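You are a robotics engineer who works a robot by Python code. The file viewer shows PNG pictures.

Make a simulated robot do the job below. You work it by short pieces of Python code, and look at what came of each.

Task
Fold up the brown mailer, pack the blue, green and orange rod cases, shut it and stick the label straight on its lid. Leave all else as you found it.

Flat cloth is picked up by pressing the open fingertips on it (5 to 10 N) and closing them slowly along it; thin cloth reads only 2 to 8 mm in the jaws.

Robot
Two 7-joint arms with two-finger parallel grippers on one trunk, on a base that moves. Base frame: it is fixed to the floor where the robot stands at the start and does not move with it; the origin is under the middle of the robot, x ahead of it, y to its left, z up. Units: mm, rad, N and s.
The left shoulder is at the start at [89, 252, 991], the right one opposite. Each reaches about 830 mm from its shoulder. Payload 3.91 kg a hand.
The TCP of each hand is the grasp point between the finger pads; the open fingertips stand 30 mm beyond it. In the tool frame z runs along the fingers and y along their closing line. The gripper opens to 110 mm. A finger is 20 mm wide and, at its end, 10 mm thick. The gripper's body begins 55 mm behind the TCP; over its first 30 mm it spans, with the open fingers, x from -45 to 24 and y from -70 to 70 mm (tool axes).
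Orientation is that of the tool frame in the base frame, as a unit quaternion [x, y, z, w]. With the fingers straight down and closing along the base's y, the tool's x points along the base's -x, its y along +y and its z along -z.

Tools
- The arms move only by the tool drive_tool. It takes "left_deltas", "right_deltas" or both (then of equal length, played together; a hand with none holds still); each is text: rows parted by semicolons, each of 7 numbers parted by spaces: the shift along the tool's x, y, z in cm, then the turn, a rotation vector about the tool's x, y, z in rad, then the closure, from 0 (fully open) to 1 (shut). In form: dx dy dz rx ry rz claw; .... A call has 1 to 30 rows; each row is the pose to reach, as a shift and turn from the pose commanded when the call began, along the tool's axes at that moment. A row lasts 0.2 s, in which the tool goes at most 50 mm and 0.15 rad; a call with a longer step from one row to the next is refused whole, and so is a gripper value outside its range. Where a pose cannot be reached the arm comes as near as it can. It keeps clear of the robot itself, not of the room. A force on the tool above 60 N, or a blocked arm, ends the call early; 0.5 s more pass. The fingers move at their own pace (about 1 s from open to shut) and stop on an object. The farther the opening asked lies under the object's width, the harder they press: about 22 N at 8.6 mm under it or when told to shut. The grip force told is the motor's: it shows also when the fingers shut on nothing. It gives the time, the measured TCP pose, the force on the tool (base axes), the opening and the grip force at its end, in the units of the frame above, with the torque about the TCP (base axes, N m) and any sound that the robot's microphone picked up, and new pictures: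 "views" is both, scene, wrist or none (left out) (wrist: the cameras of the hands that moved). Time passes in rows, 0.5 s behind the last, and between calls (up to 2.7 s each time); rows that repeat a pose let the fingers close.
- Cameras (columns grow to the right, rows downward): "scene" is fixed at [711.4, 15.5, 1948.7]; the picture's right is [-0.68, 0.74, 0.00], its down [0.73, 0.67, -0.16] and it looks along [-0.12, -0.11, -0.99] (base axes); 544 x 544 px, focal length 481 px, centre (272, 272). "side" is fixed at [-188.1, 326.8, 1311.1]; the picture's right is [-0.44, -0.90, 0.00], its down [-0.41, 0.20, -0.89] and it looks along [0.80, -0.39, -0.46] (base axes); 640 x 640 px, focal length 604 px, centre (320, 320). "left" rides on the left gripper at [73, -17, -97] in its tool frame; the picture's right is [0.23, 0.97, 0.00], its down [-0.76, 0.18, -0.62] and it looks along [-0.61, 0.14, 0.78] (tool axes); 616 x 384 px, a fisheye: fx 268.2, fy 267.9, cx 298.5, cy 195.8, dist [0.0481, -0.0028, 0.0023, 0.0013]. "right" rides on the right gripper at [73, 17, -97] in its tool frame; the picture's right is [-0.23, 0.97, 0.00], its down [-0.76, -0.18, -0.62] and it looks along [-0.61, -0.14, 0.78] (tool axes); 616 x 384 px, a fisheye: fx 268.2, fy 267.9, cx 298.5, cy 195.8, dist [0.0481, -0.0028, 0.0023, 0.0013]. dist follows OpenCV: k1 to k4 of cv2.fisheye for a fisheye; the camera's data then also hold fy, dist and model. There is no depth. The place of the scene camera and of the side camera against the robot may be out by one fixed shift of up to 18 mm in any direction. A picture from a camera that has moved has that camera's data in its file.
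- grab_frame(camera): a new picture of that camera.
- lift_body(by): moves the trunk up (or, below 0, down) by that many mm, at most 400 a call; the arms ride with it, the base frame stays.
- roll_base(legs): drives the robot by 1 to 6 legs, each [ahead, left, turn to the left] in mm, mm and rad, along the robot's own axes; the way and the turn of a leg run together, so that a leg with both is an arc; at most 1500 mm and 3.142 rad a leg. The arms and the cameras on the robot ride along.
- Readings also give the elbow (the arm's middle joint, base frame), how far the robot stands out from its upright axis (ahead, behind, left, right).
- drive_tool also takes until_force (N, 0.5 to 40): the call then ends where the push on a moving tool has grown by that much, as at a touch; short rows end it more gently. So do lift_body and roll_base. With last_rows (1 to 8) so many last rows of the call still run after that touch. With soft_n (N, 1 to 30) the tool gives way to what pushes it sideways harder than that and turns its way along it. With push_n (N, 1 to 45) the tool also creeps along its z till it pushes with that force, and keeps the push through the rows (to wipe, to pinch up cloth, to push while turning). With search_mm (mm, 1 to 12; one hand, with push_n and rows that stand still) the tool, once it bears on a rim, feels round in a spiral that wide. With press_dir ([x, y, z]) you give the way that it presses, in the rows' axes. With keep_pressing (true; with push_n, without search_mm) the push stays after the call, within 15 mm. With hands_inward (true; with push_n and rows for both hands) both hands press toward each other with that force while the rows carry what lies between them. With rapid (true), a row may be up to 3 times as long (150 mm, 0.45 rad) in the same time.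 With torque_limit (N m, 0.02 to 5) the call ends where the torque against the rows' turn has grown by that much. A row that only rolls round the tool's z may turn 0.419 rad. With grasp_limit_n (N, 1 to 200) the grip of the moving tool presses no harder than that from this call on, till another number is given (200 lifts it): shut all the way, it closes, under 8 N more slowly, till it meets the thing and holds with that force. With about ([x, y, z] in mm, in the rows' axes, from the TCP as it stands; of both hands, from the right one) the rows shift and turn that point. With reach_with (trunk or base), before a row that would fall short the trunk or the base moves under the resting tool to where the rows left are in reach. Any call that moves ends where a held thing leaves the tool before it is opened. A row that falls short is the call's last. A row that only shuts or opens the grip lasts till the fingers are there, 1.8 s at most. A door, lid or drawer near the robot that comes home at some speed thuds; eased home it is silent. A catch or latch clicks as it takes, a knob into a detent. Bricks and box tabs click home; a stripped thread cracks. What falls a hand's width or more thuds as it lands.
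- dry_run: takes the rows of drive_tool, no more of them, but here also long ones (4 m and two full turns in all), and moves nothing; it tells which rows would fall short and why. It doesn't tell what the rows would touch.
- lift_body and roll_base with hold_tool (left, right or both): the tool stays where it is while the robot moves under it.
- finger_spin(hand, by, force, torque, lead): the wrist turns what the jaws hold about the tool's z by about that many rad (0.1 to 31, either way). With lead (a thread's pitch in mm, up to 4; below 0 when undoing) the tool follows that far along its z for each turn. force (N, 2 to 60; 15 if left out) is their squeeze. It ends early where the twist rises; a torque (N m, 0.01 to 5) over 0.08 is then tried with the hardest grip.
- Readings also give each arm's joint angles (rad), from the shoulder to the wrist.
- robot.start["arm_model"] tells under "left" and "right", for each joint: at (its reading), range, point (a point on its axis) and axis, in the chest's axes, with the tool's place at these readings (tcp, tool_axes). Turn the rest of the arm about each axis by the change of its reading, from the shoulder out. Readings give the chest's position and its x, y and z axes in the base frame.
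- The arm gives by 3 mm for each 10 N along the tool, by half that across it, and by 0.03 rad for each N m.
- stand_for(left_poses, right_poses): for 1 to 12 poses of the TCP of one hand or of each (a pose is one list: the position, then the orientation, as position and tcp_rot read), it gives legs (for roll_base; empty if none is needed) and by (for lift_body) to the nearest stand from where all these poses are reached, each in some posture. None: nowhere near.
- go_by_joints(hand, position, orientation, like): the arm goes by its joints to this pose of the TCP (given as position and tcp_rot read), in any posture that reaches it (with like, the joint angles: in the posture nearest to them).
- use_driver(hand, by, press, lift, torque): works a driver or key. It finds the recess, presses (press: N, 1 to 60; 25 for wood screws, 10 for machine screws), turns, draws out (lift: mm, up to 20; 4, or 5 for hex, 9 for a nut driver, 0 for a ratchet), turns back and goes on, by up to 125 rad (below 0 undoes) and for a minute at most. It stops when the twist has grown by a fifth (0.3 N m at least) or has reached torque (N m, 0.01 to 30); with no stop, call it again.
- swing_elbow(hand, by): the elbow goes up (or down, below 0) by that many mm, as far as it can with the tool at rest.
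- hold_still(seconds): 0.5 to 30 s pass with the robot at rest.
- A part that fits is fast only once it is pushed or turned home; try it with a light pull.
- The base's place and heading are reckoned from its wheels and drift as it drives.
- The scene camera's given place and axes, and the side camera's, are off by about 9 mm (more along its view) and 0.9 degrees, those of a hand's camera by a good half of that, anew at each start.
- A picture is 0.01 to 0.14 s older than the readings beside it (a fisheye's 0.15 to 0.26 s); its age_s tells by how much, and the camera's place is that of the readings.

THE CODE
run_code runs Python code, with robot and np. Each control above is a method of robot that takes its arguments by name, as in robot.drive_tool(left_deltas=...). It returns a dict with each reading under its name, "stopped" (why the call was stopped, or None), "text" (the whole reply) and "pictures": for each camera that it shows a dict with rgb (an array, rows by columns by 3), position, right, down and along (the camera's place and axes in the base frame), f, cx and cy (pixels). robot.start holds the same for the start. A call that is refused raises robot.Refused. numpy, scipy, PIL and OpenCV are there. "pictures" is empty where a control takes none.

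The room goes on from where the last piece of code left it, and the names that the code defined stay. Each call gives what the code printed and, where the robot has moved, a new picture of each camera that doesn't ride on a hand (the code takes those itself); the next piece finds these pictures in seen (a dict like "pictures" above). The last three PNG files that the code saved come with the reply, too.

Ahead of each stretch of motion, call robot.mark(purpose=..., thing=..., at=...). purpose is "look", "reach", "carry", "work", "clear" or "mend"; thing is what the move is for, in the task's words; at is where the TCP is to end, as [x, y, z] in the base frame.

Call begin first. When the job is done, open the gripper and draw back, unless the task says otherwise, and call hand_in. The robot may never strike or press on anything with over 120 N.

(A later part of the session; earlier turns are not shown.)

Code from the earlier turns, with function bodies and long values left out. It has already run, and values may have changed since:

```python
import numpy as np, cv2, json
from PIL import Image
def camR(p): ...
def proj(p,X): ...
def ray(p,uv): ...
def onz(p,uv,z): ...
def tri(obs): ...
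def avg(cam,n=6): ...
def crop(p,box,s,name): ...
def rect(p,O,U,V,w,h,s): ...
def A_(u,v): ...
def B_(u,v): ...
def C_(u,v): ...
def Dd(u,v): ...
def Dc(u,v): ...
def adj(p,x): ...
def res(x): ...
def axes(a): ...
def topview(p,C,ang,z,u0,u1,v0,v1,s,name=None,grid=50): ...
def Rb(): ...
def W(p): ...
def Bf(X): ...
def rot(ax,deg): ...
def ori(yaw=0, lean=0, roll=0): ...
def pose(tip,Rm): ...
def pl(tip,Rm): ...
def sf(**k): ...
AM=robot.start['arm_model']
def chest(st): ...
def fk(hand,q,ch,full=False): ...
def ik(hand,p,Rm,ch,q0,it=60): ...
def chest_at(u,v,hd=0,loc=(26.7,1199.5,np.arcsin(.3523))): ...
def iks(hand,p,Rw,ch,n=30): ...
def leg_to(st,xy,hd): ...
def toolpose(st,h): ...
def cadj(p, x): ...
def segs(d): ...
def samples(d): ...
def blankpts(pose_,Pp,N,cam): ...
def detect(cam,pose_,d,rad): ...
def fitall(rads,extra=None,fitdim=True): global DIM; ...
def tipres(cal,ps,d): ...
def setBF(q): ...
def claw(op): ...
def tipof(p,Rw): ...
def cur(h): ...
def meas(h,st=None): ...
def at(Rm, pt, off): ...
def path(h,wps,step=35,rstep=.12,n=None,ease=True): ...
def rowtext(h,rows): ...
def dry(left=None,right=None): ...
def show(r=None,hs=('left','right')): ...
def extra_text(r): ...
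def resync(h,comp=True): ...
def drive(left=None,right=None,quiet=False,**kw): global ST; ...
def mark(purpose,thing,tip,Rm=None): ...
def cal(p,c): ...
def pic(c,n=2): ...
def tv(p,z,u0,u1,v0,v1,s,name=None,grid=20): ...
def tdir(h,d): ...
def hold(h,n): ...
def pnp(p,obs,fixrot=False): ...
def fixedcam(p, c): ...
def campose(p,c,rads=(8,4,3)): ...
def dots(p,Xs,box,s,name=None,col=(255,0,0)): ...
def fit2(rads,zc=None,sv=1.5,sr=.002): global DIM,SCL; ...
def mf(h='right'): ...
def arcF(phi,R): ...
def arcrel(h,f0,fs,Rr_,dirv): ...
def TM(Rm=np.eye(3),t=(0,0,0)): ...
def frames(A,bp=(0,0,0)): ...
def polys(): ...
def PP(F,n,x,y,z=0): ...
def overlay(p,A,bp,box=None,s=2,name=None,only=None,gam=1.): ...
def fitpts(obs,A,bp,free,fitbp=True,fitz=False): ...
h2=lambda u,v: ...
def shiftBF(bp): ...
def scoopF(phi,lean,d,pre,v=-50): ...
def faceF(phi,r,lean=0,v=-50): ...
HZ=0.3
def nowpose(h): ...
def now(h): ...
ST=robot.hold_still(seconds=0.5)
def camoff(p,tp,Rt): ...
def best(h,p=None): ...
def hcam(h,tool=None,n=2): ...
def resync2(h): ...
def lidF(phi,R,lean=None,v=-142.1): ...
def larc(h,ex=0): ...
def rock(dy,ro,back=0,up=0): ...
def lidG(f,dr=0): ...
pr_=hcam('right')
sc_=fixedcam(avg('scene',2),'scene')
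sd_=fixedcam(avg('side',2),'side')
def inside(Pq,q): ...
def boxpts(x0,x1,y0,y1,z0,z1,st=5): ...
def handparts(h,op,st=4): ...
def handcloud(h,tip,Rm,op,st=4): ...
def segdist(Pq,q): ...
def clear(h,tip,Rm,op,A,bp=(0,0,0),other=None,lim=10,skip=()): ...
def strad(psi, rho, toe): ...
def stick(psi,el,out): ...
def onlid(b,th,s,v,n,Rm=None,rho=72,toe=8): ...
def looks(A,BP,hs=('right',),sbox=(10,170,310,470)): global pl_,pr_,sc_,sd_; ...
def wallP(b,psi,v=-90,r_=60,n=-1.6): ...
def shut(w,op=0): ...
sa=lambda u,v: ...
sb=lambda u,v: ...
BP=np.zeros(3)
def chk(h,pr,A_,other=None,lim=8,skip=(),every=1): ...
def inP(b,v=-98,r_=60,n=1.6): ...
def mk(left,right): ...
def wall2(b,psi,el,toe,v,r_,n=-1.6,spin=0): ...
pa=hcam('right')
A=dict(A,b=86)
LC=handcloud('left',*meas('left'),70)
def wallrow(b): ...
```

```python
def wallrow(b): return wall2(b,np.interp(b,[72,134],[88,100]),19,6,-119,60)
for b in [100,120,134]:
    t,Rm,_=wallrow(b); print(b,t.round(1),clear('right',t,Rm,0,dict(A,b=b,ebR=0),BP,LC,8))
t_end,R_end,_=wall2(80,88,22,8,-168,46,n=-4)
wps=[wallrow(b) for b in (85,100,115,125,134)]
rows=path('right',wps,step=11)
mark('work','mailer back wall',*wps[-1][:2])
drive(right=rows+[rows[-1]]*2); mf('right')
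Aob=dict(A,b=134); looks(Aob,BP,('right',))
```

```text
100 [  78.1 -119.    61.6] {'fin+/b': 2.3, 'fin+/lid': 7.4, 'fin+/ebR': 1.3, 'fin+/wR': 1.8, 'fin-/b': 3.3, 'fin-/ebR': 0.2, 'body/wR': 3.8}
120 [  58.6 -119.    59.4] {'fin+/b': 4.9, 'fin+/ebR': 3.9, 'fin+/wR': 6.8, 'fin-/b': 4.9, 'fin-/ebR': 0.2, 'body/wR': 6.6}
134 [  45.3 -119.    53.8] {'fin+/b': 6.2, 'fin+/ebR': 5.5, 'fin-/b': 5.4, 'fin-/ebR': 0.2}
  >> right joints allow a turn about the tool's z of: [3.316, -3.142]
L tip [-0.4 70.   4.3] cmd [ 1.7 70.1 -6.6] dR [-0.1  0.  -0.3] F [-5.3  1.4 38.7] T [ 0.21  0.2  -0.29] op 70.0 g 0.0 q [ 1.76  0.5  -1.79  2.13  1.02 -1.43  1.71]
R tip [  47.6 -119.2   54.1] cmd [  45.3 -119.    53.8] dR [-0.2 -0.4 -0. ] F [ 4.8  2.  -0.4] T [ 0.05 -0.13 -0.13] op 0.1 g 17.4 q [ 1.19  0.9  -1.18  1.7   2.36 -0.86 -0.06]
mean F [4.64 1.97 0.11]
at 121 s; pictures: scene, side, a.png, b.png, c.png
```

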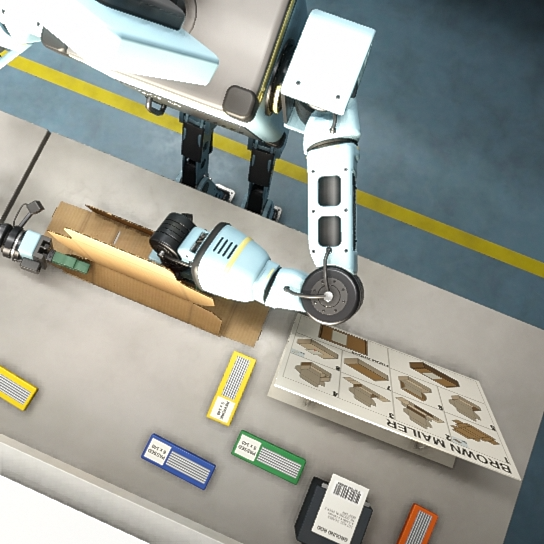

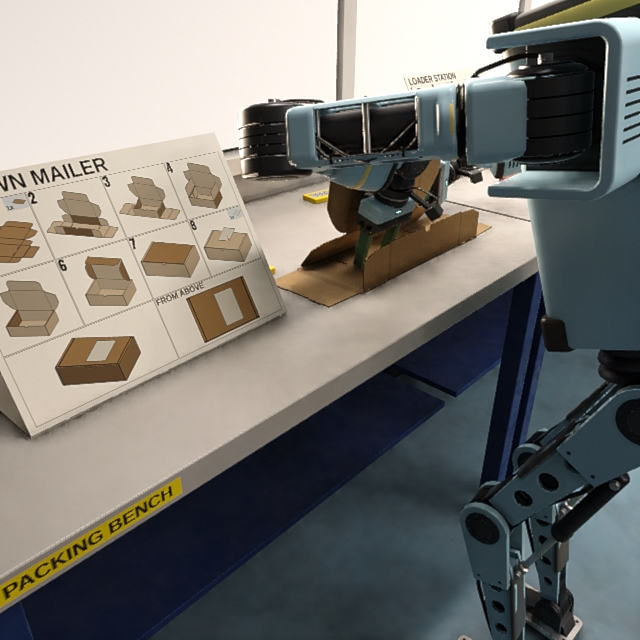

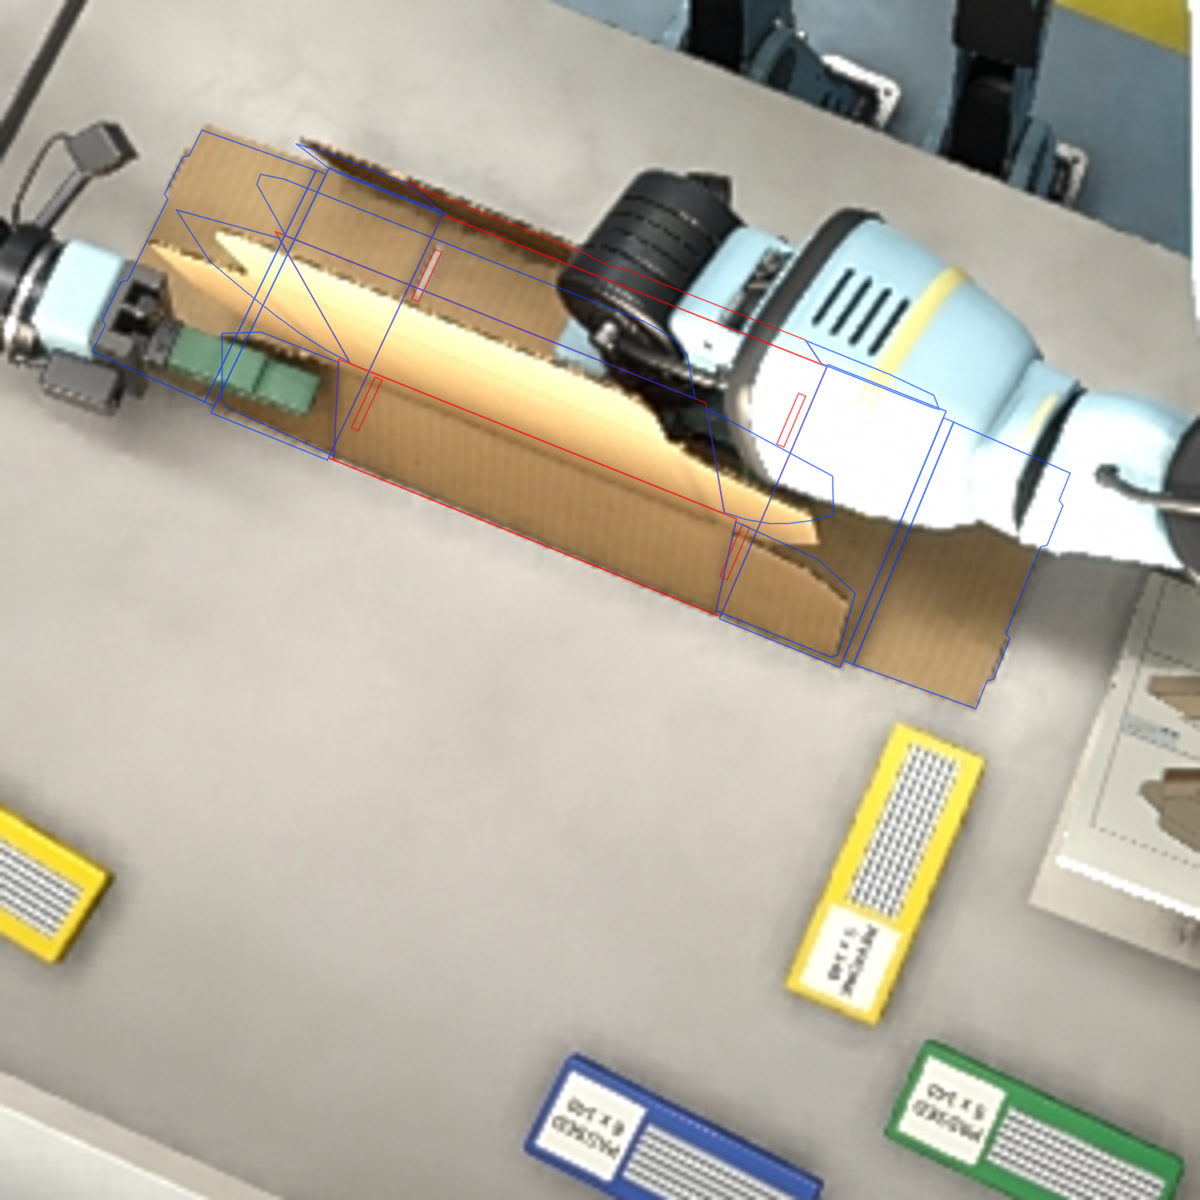

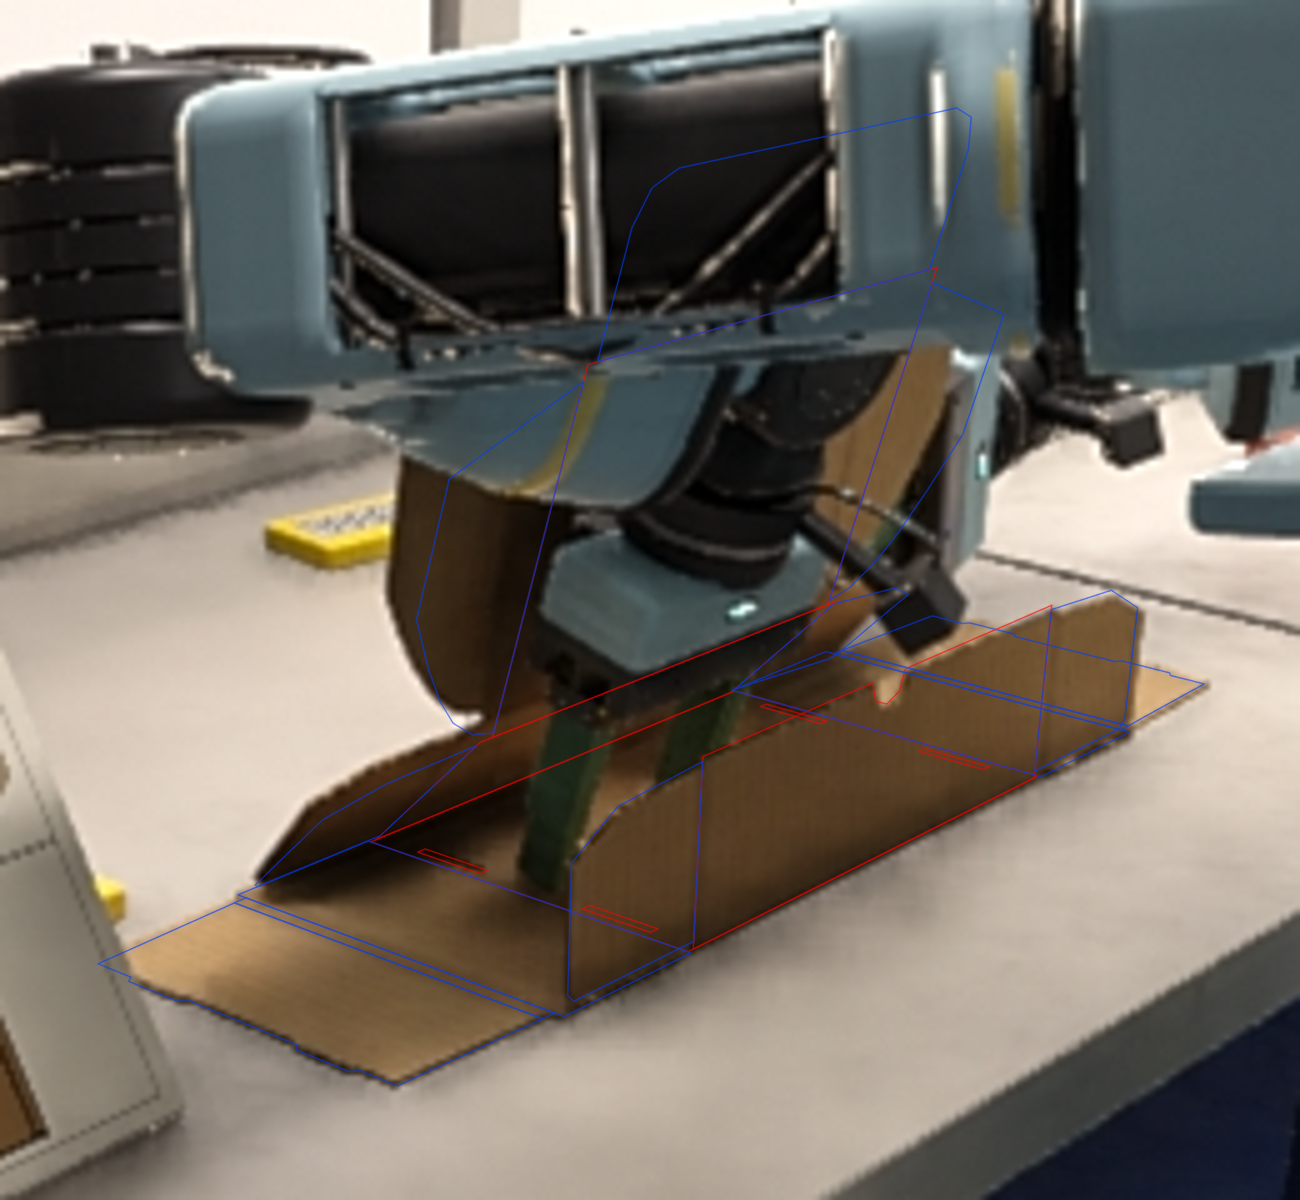

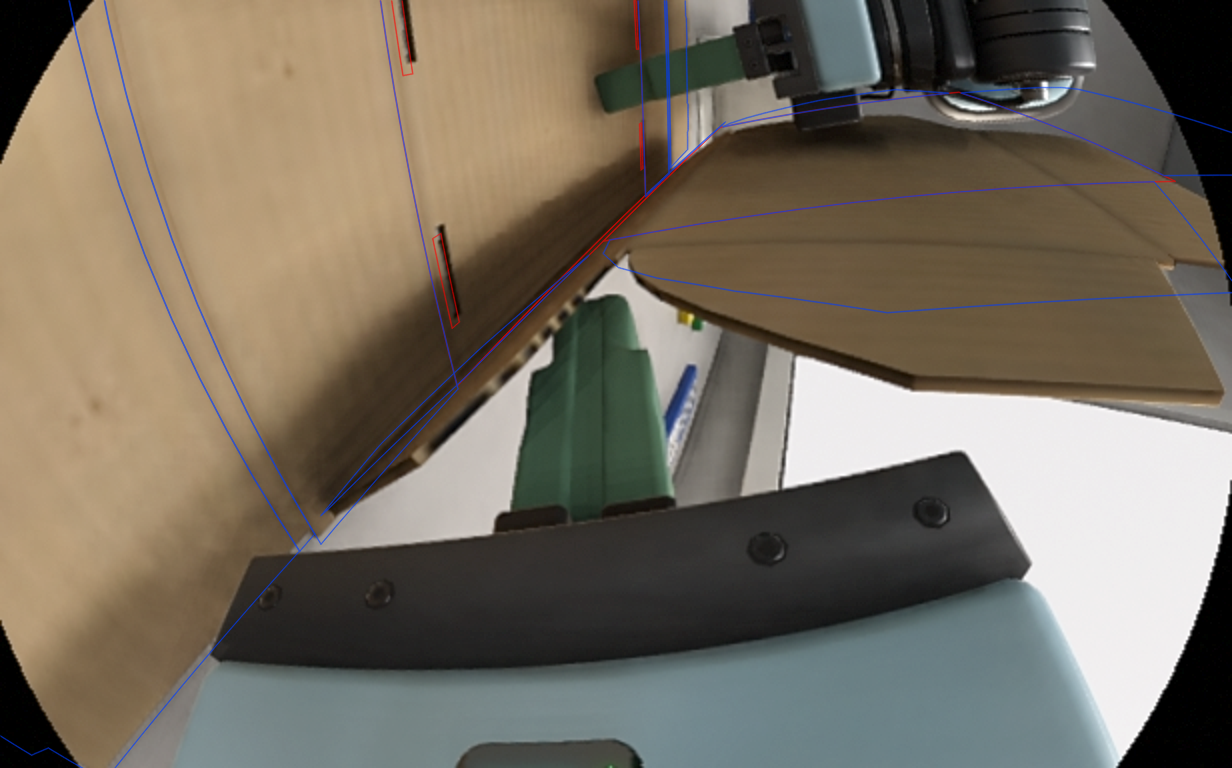

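```python
obs=[(pr_,'lid',(2,-110),np.array([629,254])/2),(pr_,'wR',(63.5,66),np.array([912,381])/2),(pr_,'wR',(63.5,119.5),np.array([1218,398])/2),
 (sd_,'ebL',(48,-68),np.array([250+305/5,90+805/5])),(sc_,'wL',(63.5,-119.5),np.array([10+817/4,170+543/4])),(sc_,'wR',(63.5,119.5),np.array([10+150/4,170+243/4]))]
A3,_=fitpts(obs,Aob,BP,['b','lid','wR'],fitbp=False)
looks(A3,BP,('right',))
```

```text
bp [0. 0. 0.] dz -0.0 {'b': 128.7, 'lid': -33.0, 'wR': 7.1} res [-1.4  2.6  0.2 -2.   0.8  2.8 14.3 -7.1 -1.4 -6.   0.9 -1.1]
at 121 s; pictures: a.png, b.png, c.png
```

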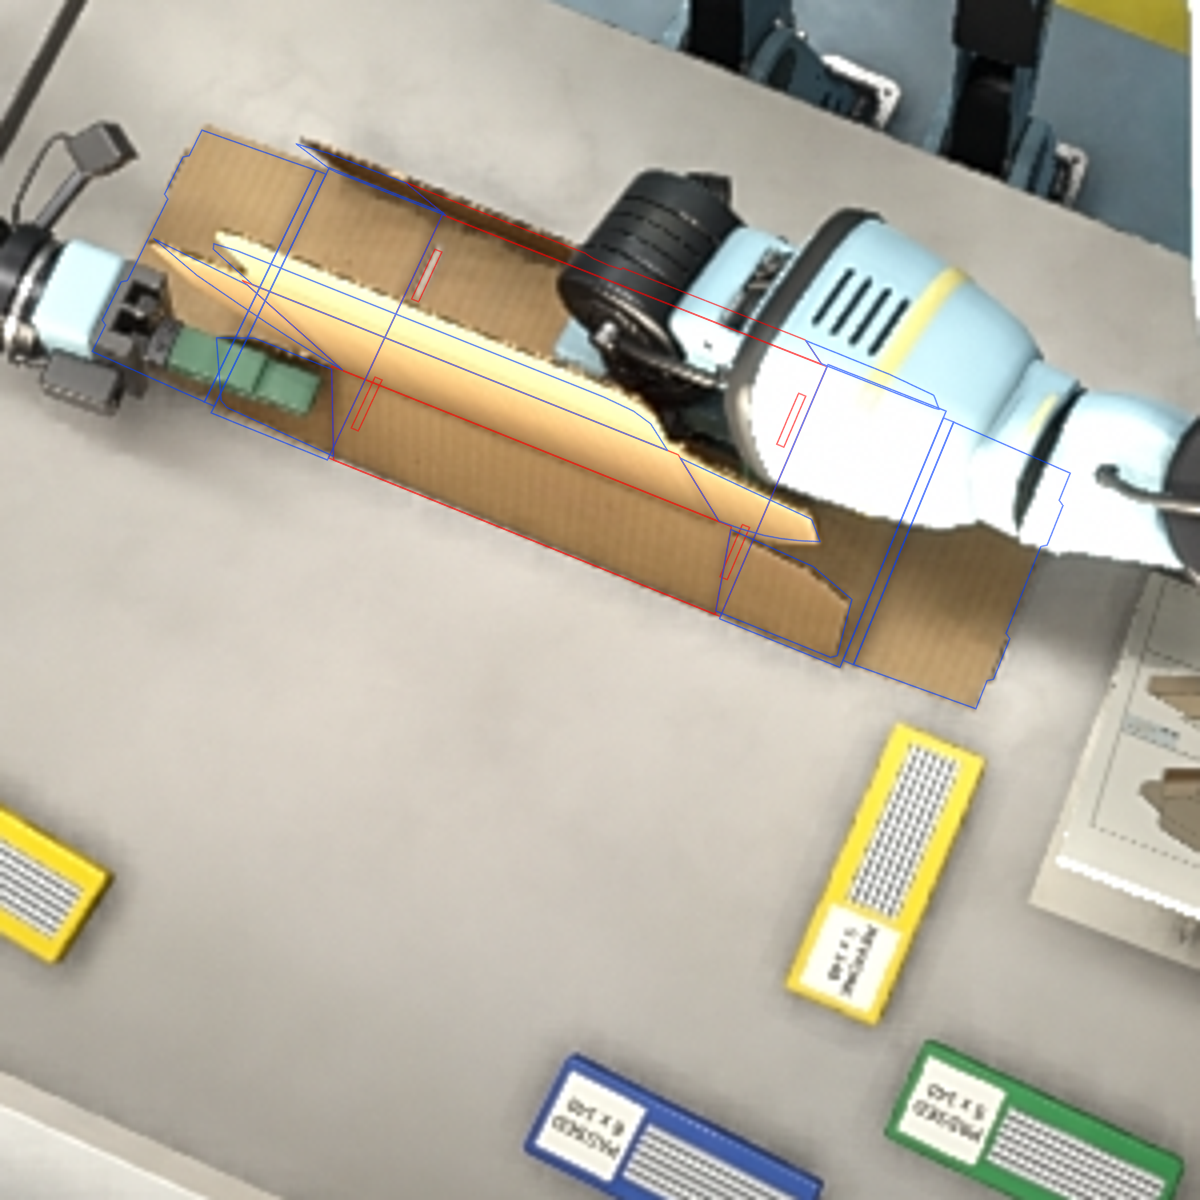

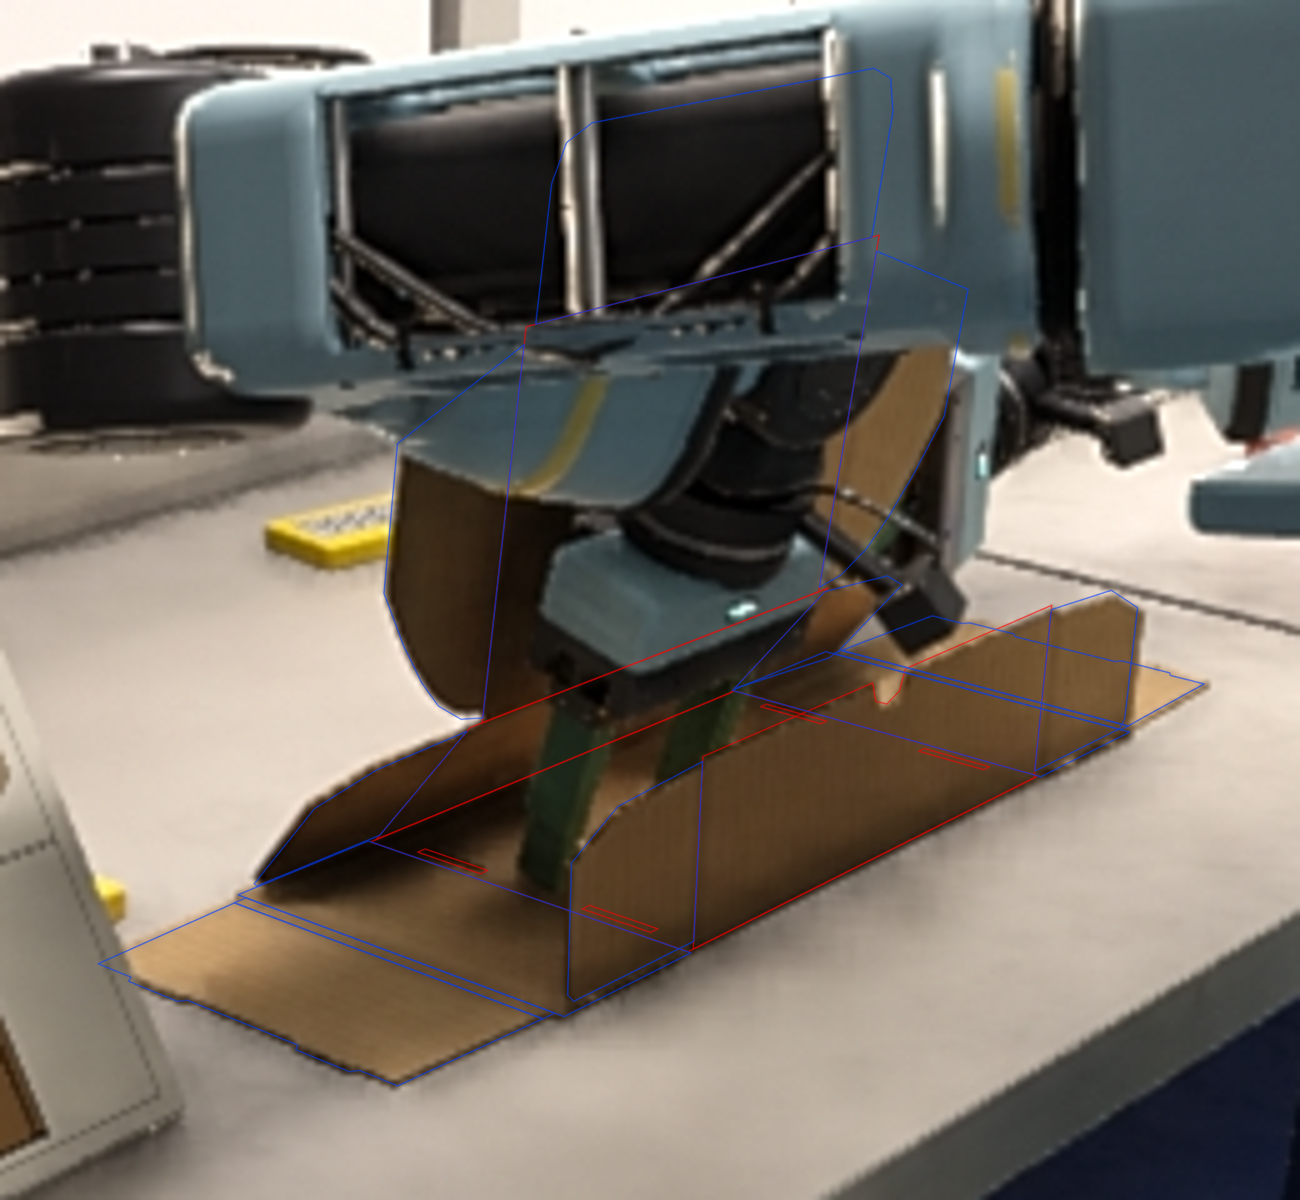

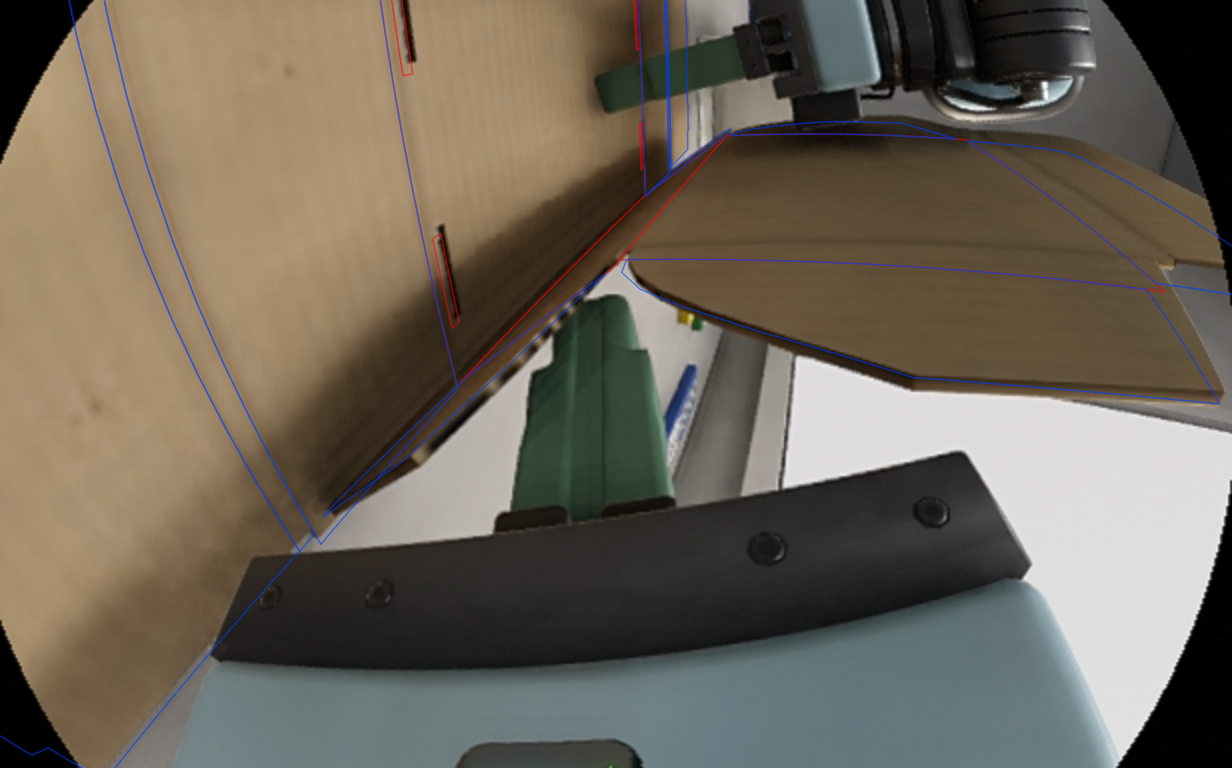

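```python
w1=wall2(141,102,19,6,-119,60)
rows=path('right',[w1],n=2,ease=False)
mark('work','mailer back wall',*w1[:2])
drive(right=rows+[rows[-1]]); mf('right')
pp=hcam('right')
t_end,R_end,_=wall2(80,88,22,8,-168,46,n=-4)
wps=[wall2(128,99,19,6,-122,60),wall2(110,95,20,6,-135,57),wall2(92,90,21,7,-152,52),(t_end,R_end,0)]
rows=path('right',wps,step=15)
mark('reach','mailer right back ear',t_end,R_end)
drive(right=rows); mf('right')
Image.fromarray(overlay(pp,dict(A,b=135,lid=-44,wR=2),BP,gam=.8)).save('d.png')
```

```text
>> right joints allow a turn about the tool's z of: [3.316, -3.142]
L tip [-0.4 69.9  4.3] cmd [ 1.7 70.1 -6.6] dR [-0.1 -0.1 -0.4] F [-5.6  1.4 38.6] T [ 0.22  0.17 -0.35] op 70.0 g 0.1 q [ 1.76  0.5  -1.79  2.13  1.01 -1.43  1.71]
R tip [  44.6 -118.8   51.5] cmd [  39.1 -119.    49.8] dR [ 0.1 -0.5 -0.7] F [8.4 1.9 3.6] T [ 0.11 -0.14 -0.24] op 0.1 g 17.6 q [ 1.16  0.92 -1.17  1.73  2.35 -0.83 -0.09]
  >> right joints allow a turn about the tool's z of: [3.142, -3.142]
L tip [-0.4 69.9  4.3] cmd [ 1.7 70.1 -6.6] dR [-0.1 -0.1 -0.4] F [-3.6  0.4 37.8] T [ 0.24  0.16 -0.4 ] op 70.0 g 0.1 q [ 1.76  0.5  -1.79  2.13  1.02 -1.43  1.71]
R tip [  99.2 -169.7   43.1] cmd [  99.1 -168.    43. ] dR [-0.  -0.1  0.1] F [ 0.2  0.2 -0.7] T [ 0.01  0.01 -0.01] op 0.1 g 17.6 q [ 1.32  0.79 -1.22  1.3   2.44 -1.21  0.01]
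at 123 s; pictures: scene, side, d.png
```

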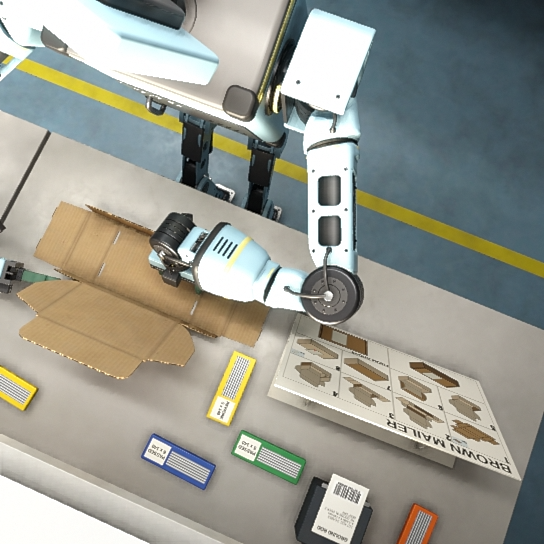

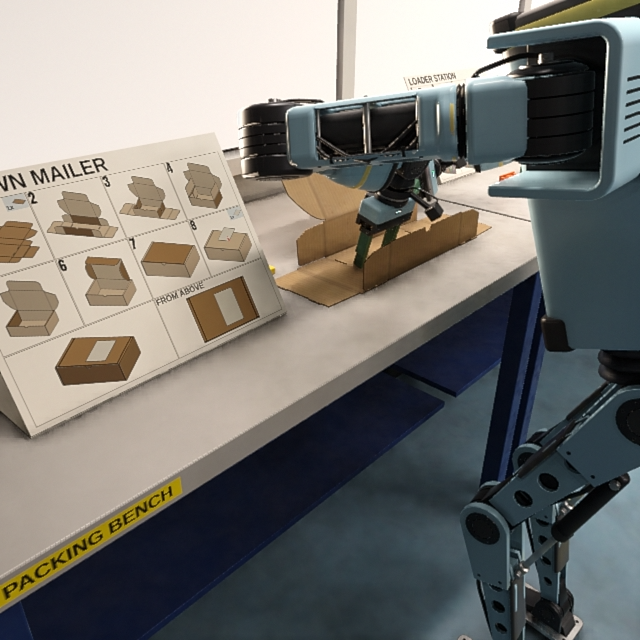

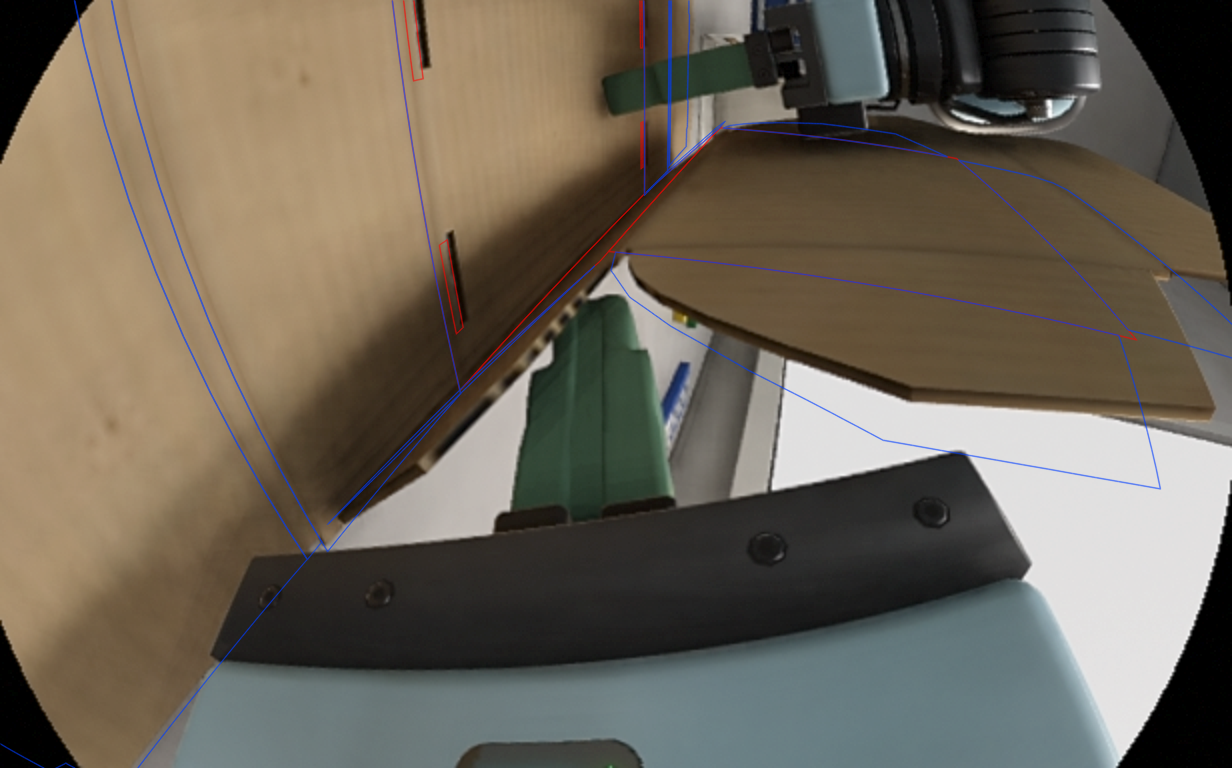

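```python
A.update(b=88,lid=-42,ebR=0,wR=1); looks(A,BP,('right',))
```

```text
at 123 s; pictures: a.png, b.png, c.png
```

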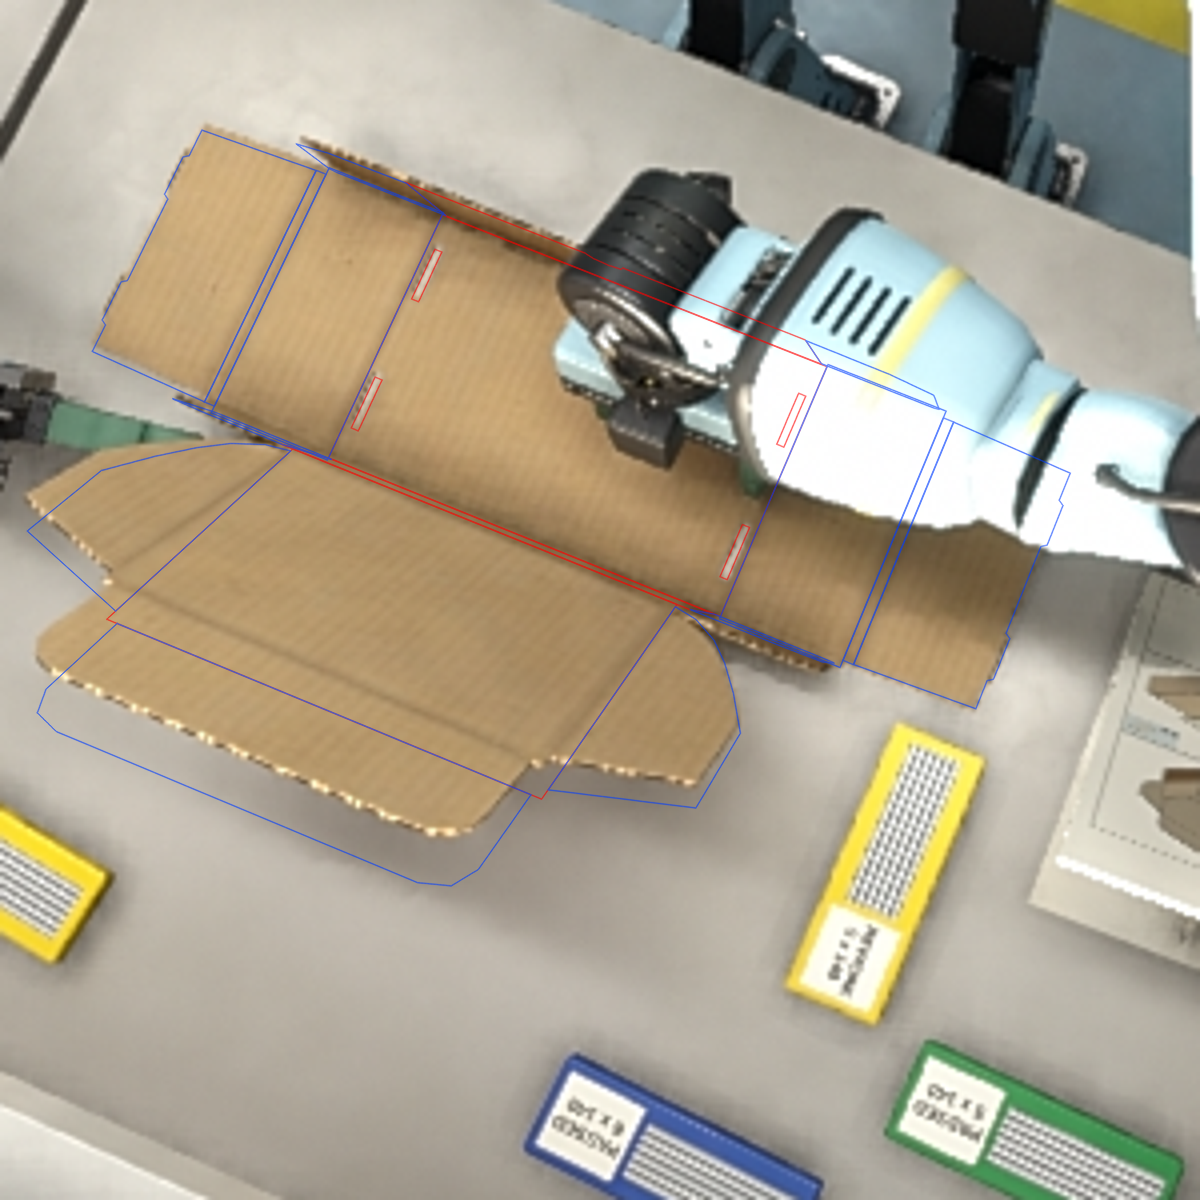

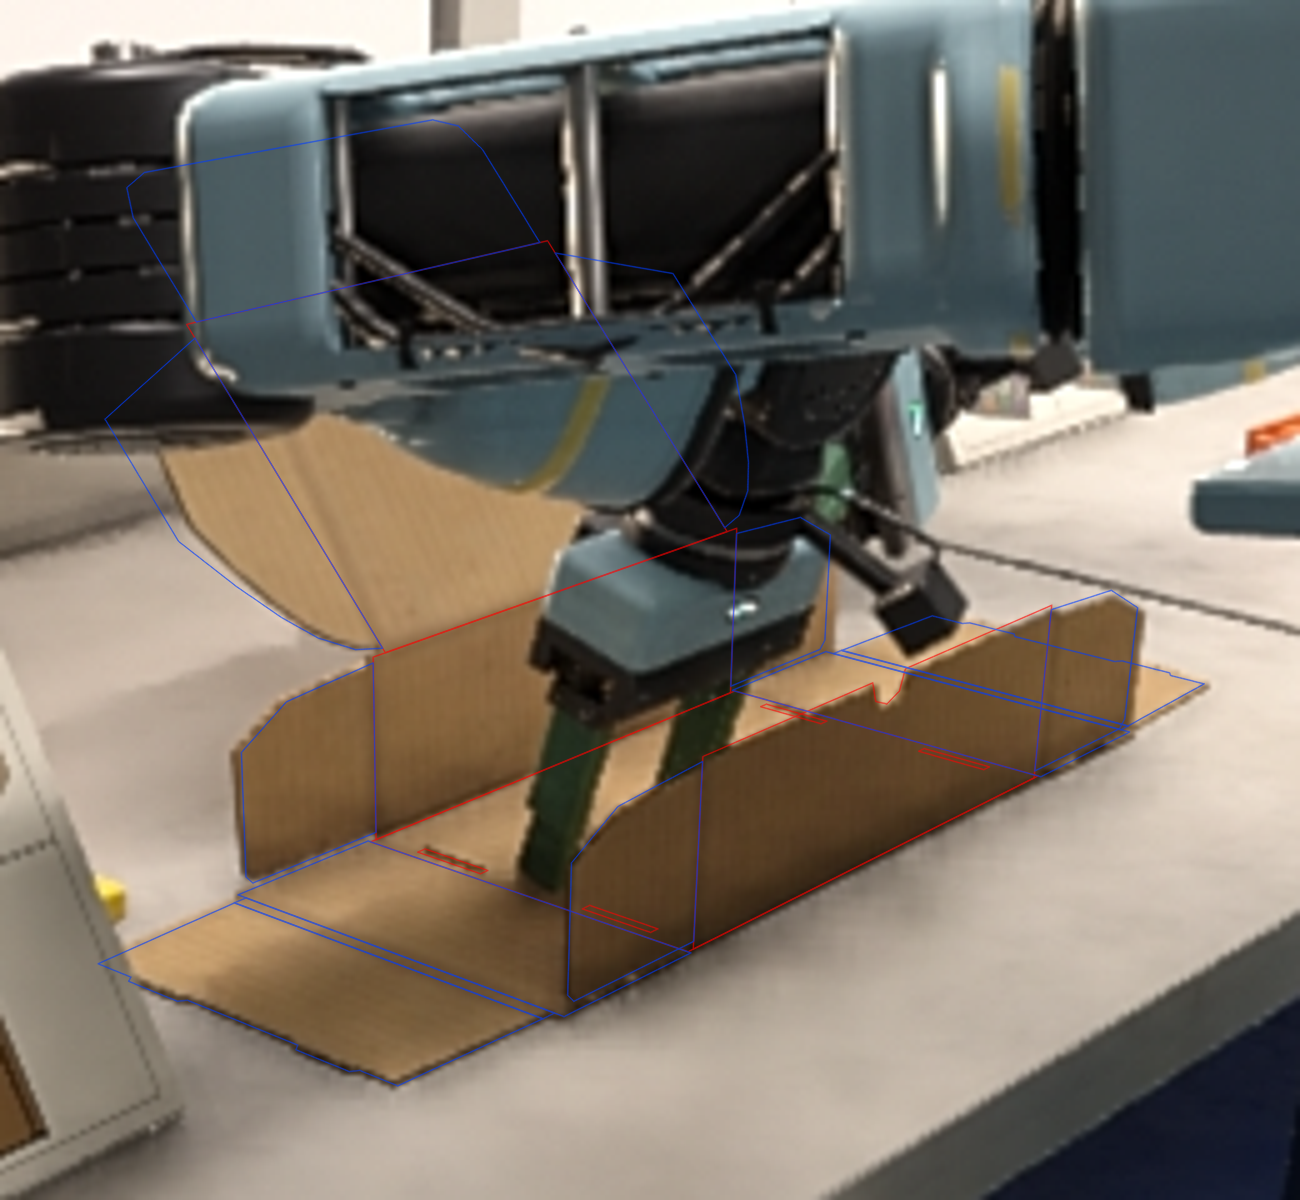

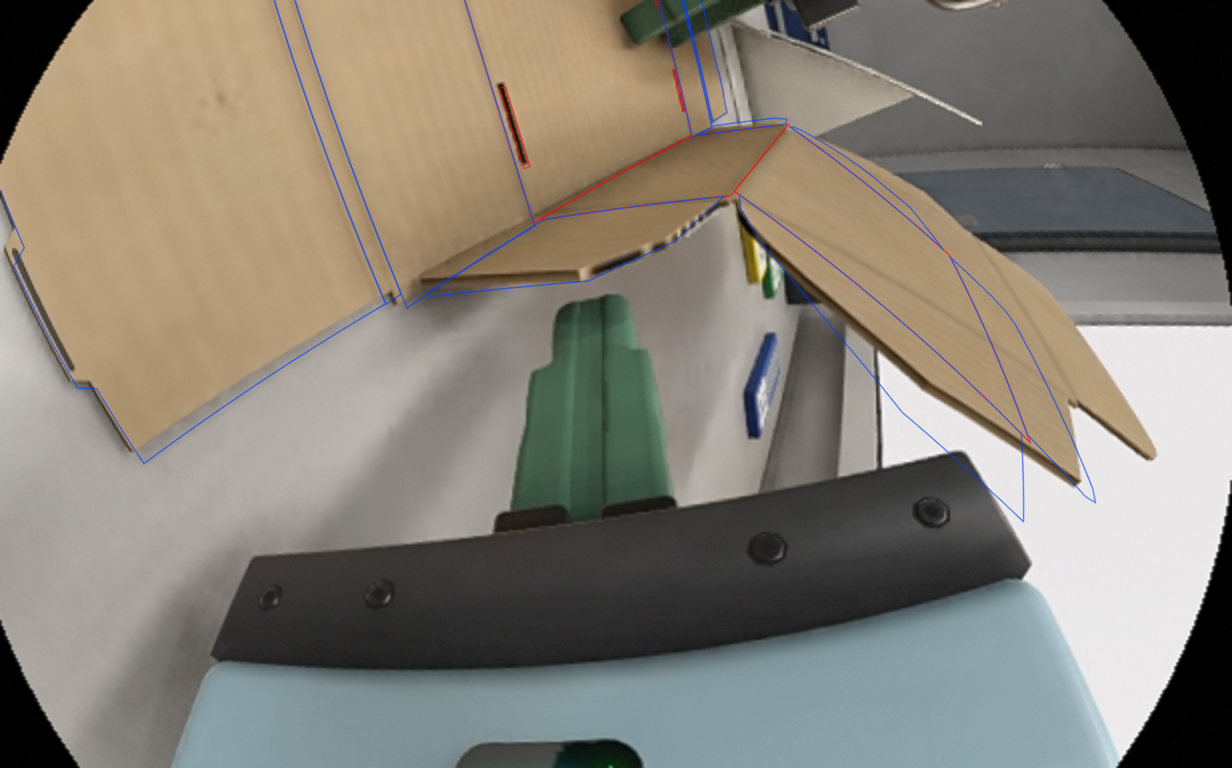

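```python
obs=[(pr_,'lid',(2,-110),np.array([737,201])/2),(pr_,'wR',(63.5,66),np.array([926,383])/2),(pr_,'wR',(63.5,119.5),np.array([1078,482])/2),(pr_,'ebR',(72.5,55),np.array([582,273])/2),
 (sd_,'ebL',(72.5,-55),np.array([250+231/5,90+750/5])),(sc_,'wL',(63.5,-119.5),np.array([10+694/4,170+785/4])),(sc_,'wR',(63.5,119.5),np.array([10+27/4,170+497/4]))]
A,_=fitpts(obs,A,BP,['b','lid','wR','ebR'],fitbp=False)
def touch(Aq,panel,xy,Rm,n=-1.5,op=0):
    """tip centre so that the fingertips' leading corner lies on the panel's outer face, the tip centre over xy"""
    F=frames(Aq,BP); nn=F[panel][:3,2]; P=PP(F,panel,xy[0],xy[1],0)
    c=np.array([[x,y,0] for x in(-10,10) for y in(-10-op/2,10+op/2)])@Rm.T
    return P+nn*(n-(c@nn).max())
def Rs(roll,toe=0): return rot('z',toe)@ori(0,0,roll)
print(cur('right')[1].round(2)); print(Rs(68,8).round(2))
ebs=[(5,66,10),(30,60,12),(60,54,12),(90,50,8),(110,48,4),(125,47,0)]
W_eb=[]
for e,ro,toe in ebs:
    Aq=dict(A,b=88,ebR=e); Rm=Rs(ro,toe); t=touch(Aq,'ebR',(52,38),Rm); W_eb.append((t,Rm,0))
    print(e,t.round(1),clear('right',t,Rm,0,Aq,BP,LC,8))
efs=[(0,45,-14),(30,45,-14),(60,45,-12),(90,45,-8),(110,45,-4),(125,45,0)]
W_ef=[]
for e,ro,toe in efs:
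    Aq=dict(A,ebR=85,efR=e); Rm=Rs(ro,toe); t=touch(Aq,'efR',(52,-35),Rm); W_ef.append((t,Rm,0))
    q,e1,e2=ik('right',*pose(t,Rm),chest(ST),ST['right_joint angles'])
    print(e,t.round(1),clear('right',t,Rm,0,Aq,BP,LC,8),q.round(2),round(e1,1))
```

```text
bp [0. 0. 0.] dz -0.0 {'b': 86.7, 'lid': -31.4, 'wR': 1.8, 'ebR': 2.5} res [ 1.4 -1.4  2.8  1.3 -0.5  0.5  2.  -0.4  1.5  0.3  2.1 -1.1 -0.1  0.7]
[[-0.99  0.03 -0.15]
 [-0.13  0.37  0.92]
 [ 0.09  0.93 -0.37]]
[[-0.99 -0.05 -0.13]
 [-0.14  0.37  0.92]
 [ 0.    0.93 -0.37]]
5 [  85.5 -169.9   38. ] {'fin+/ebR': 0.1, 'fin-/ebR': 1.5}
30 [  62.4 -168.3   38.8] {'fin+/ebR': 0.1, 'fin-/ebR': 3.7}
60 [  37.7 -151.9   39.7] {'fin+/ebR': 0.1, 'fin-/ebR': 5.8}
90 [  25.6 -126.3   40.1] {'fin+/ebR': 0.1, 'fin-/ebR': 6.5}
110 [  24.7 -110.1   40.1] {'fin+/ebR': 0.1, 'fin-/ebR': 6.1}
125 [ 27.7 -97.6  40. ] {'fin+/ebR': 0.1, 'fin-/ebR': 5.5}
0 [ -88.4 -169.    35.5] {'fin+/efR': 0.1, 'fin-/efR': 1.7} [ 1.23  1.32 -1.42  2.44  1.28 -0.6   1.27] 0.0
30 [ -61.3 -168.8   35. ] {'fin+/efR': 0.1, 'fin-/efR': 4.9} [ 1.29  1.28 -1.42  2.36  1.37 -0.62  1.21] 0.0
60 [ -36.2 -152.7   34.6] {'fin+/efR': 0.1, 'fin-/efR': 6.8} [ 1.34  1.18 -1.42  2.27  1.43 -0.66  1.16] 0.0
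90 [ -23.6 -126.9   34.4] {'fin+/efR': 0.1, 'fin-/efR': 7.1} [ 1.38  1.07 -1.43  2.2   1.48 -0.71  1.11] 0.0
110 [ -22.6 -110.6   34.4] {'fin+/efR': 0.1, 'fin-/efR': 6.6} [ 1.39  1.01 -1.43  2.16  1.53 -0.75  1.05] 0.0
125 [-25.5 -97.9  34.4] {'fin+/efR': 0.1, 'fin-/efR': 6.0} [ 1.4   0.96 -1.42  2.13  1.57 -0.78  0.98] 0.0
at 123 s; pictures: none, as the robot has not moved
```

```python
rows=path('right',W_eb,step=15)
print(len(rows)); 
mark('work','mailer right back ear',*W_eb[-1][:2])
drive(right=rows+[rows[-1]]*2); mf('right')
Aq=dict(A,ebR=125); looks(Aq,BP,('right',))
```

```text
11
  >> right joints allow a turn about the tool's z of: [2.269, -3.665]
L tip [-0.3 69.8  4.3] cmd [ 1.7 70.1 -6.6] dR [-0.1 -0.1 -0.4] F [-2.9  1.4 38.1] T [ 0.2   0.16 -0.38] op 70.0 g 0.0 q [ 1.76  0.5  -1.79  2.13  1.02 -1.43  1.71]
R tip [ 27.7 -98.5  39.5] cmd [ 27.7 -97.6  40. ] dR [-0.  -0.   0.1] F [-0.  -1.6  0.7] T [-0.01 -0.02  0.01] op 0.1 g 17.1 q [ 1.48  0.9  -1.46  1.93  1.78 -0.78  0.78]
mean F [ 0.1  -1.3   0.07]
at 126 s; pictures: scene, side, a.png, b.png, c.png
```

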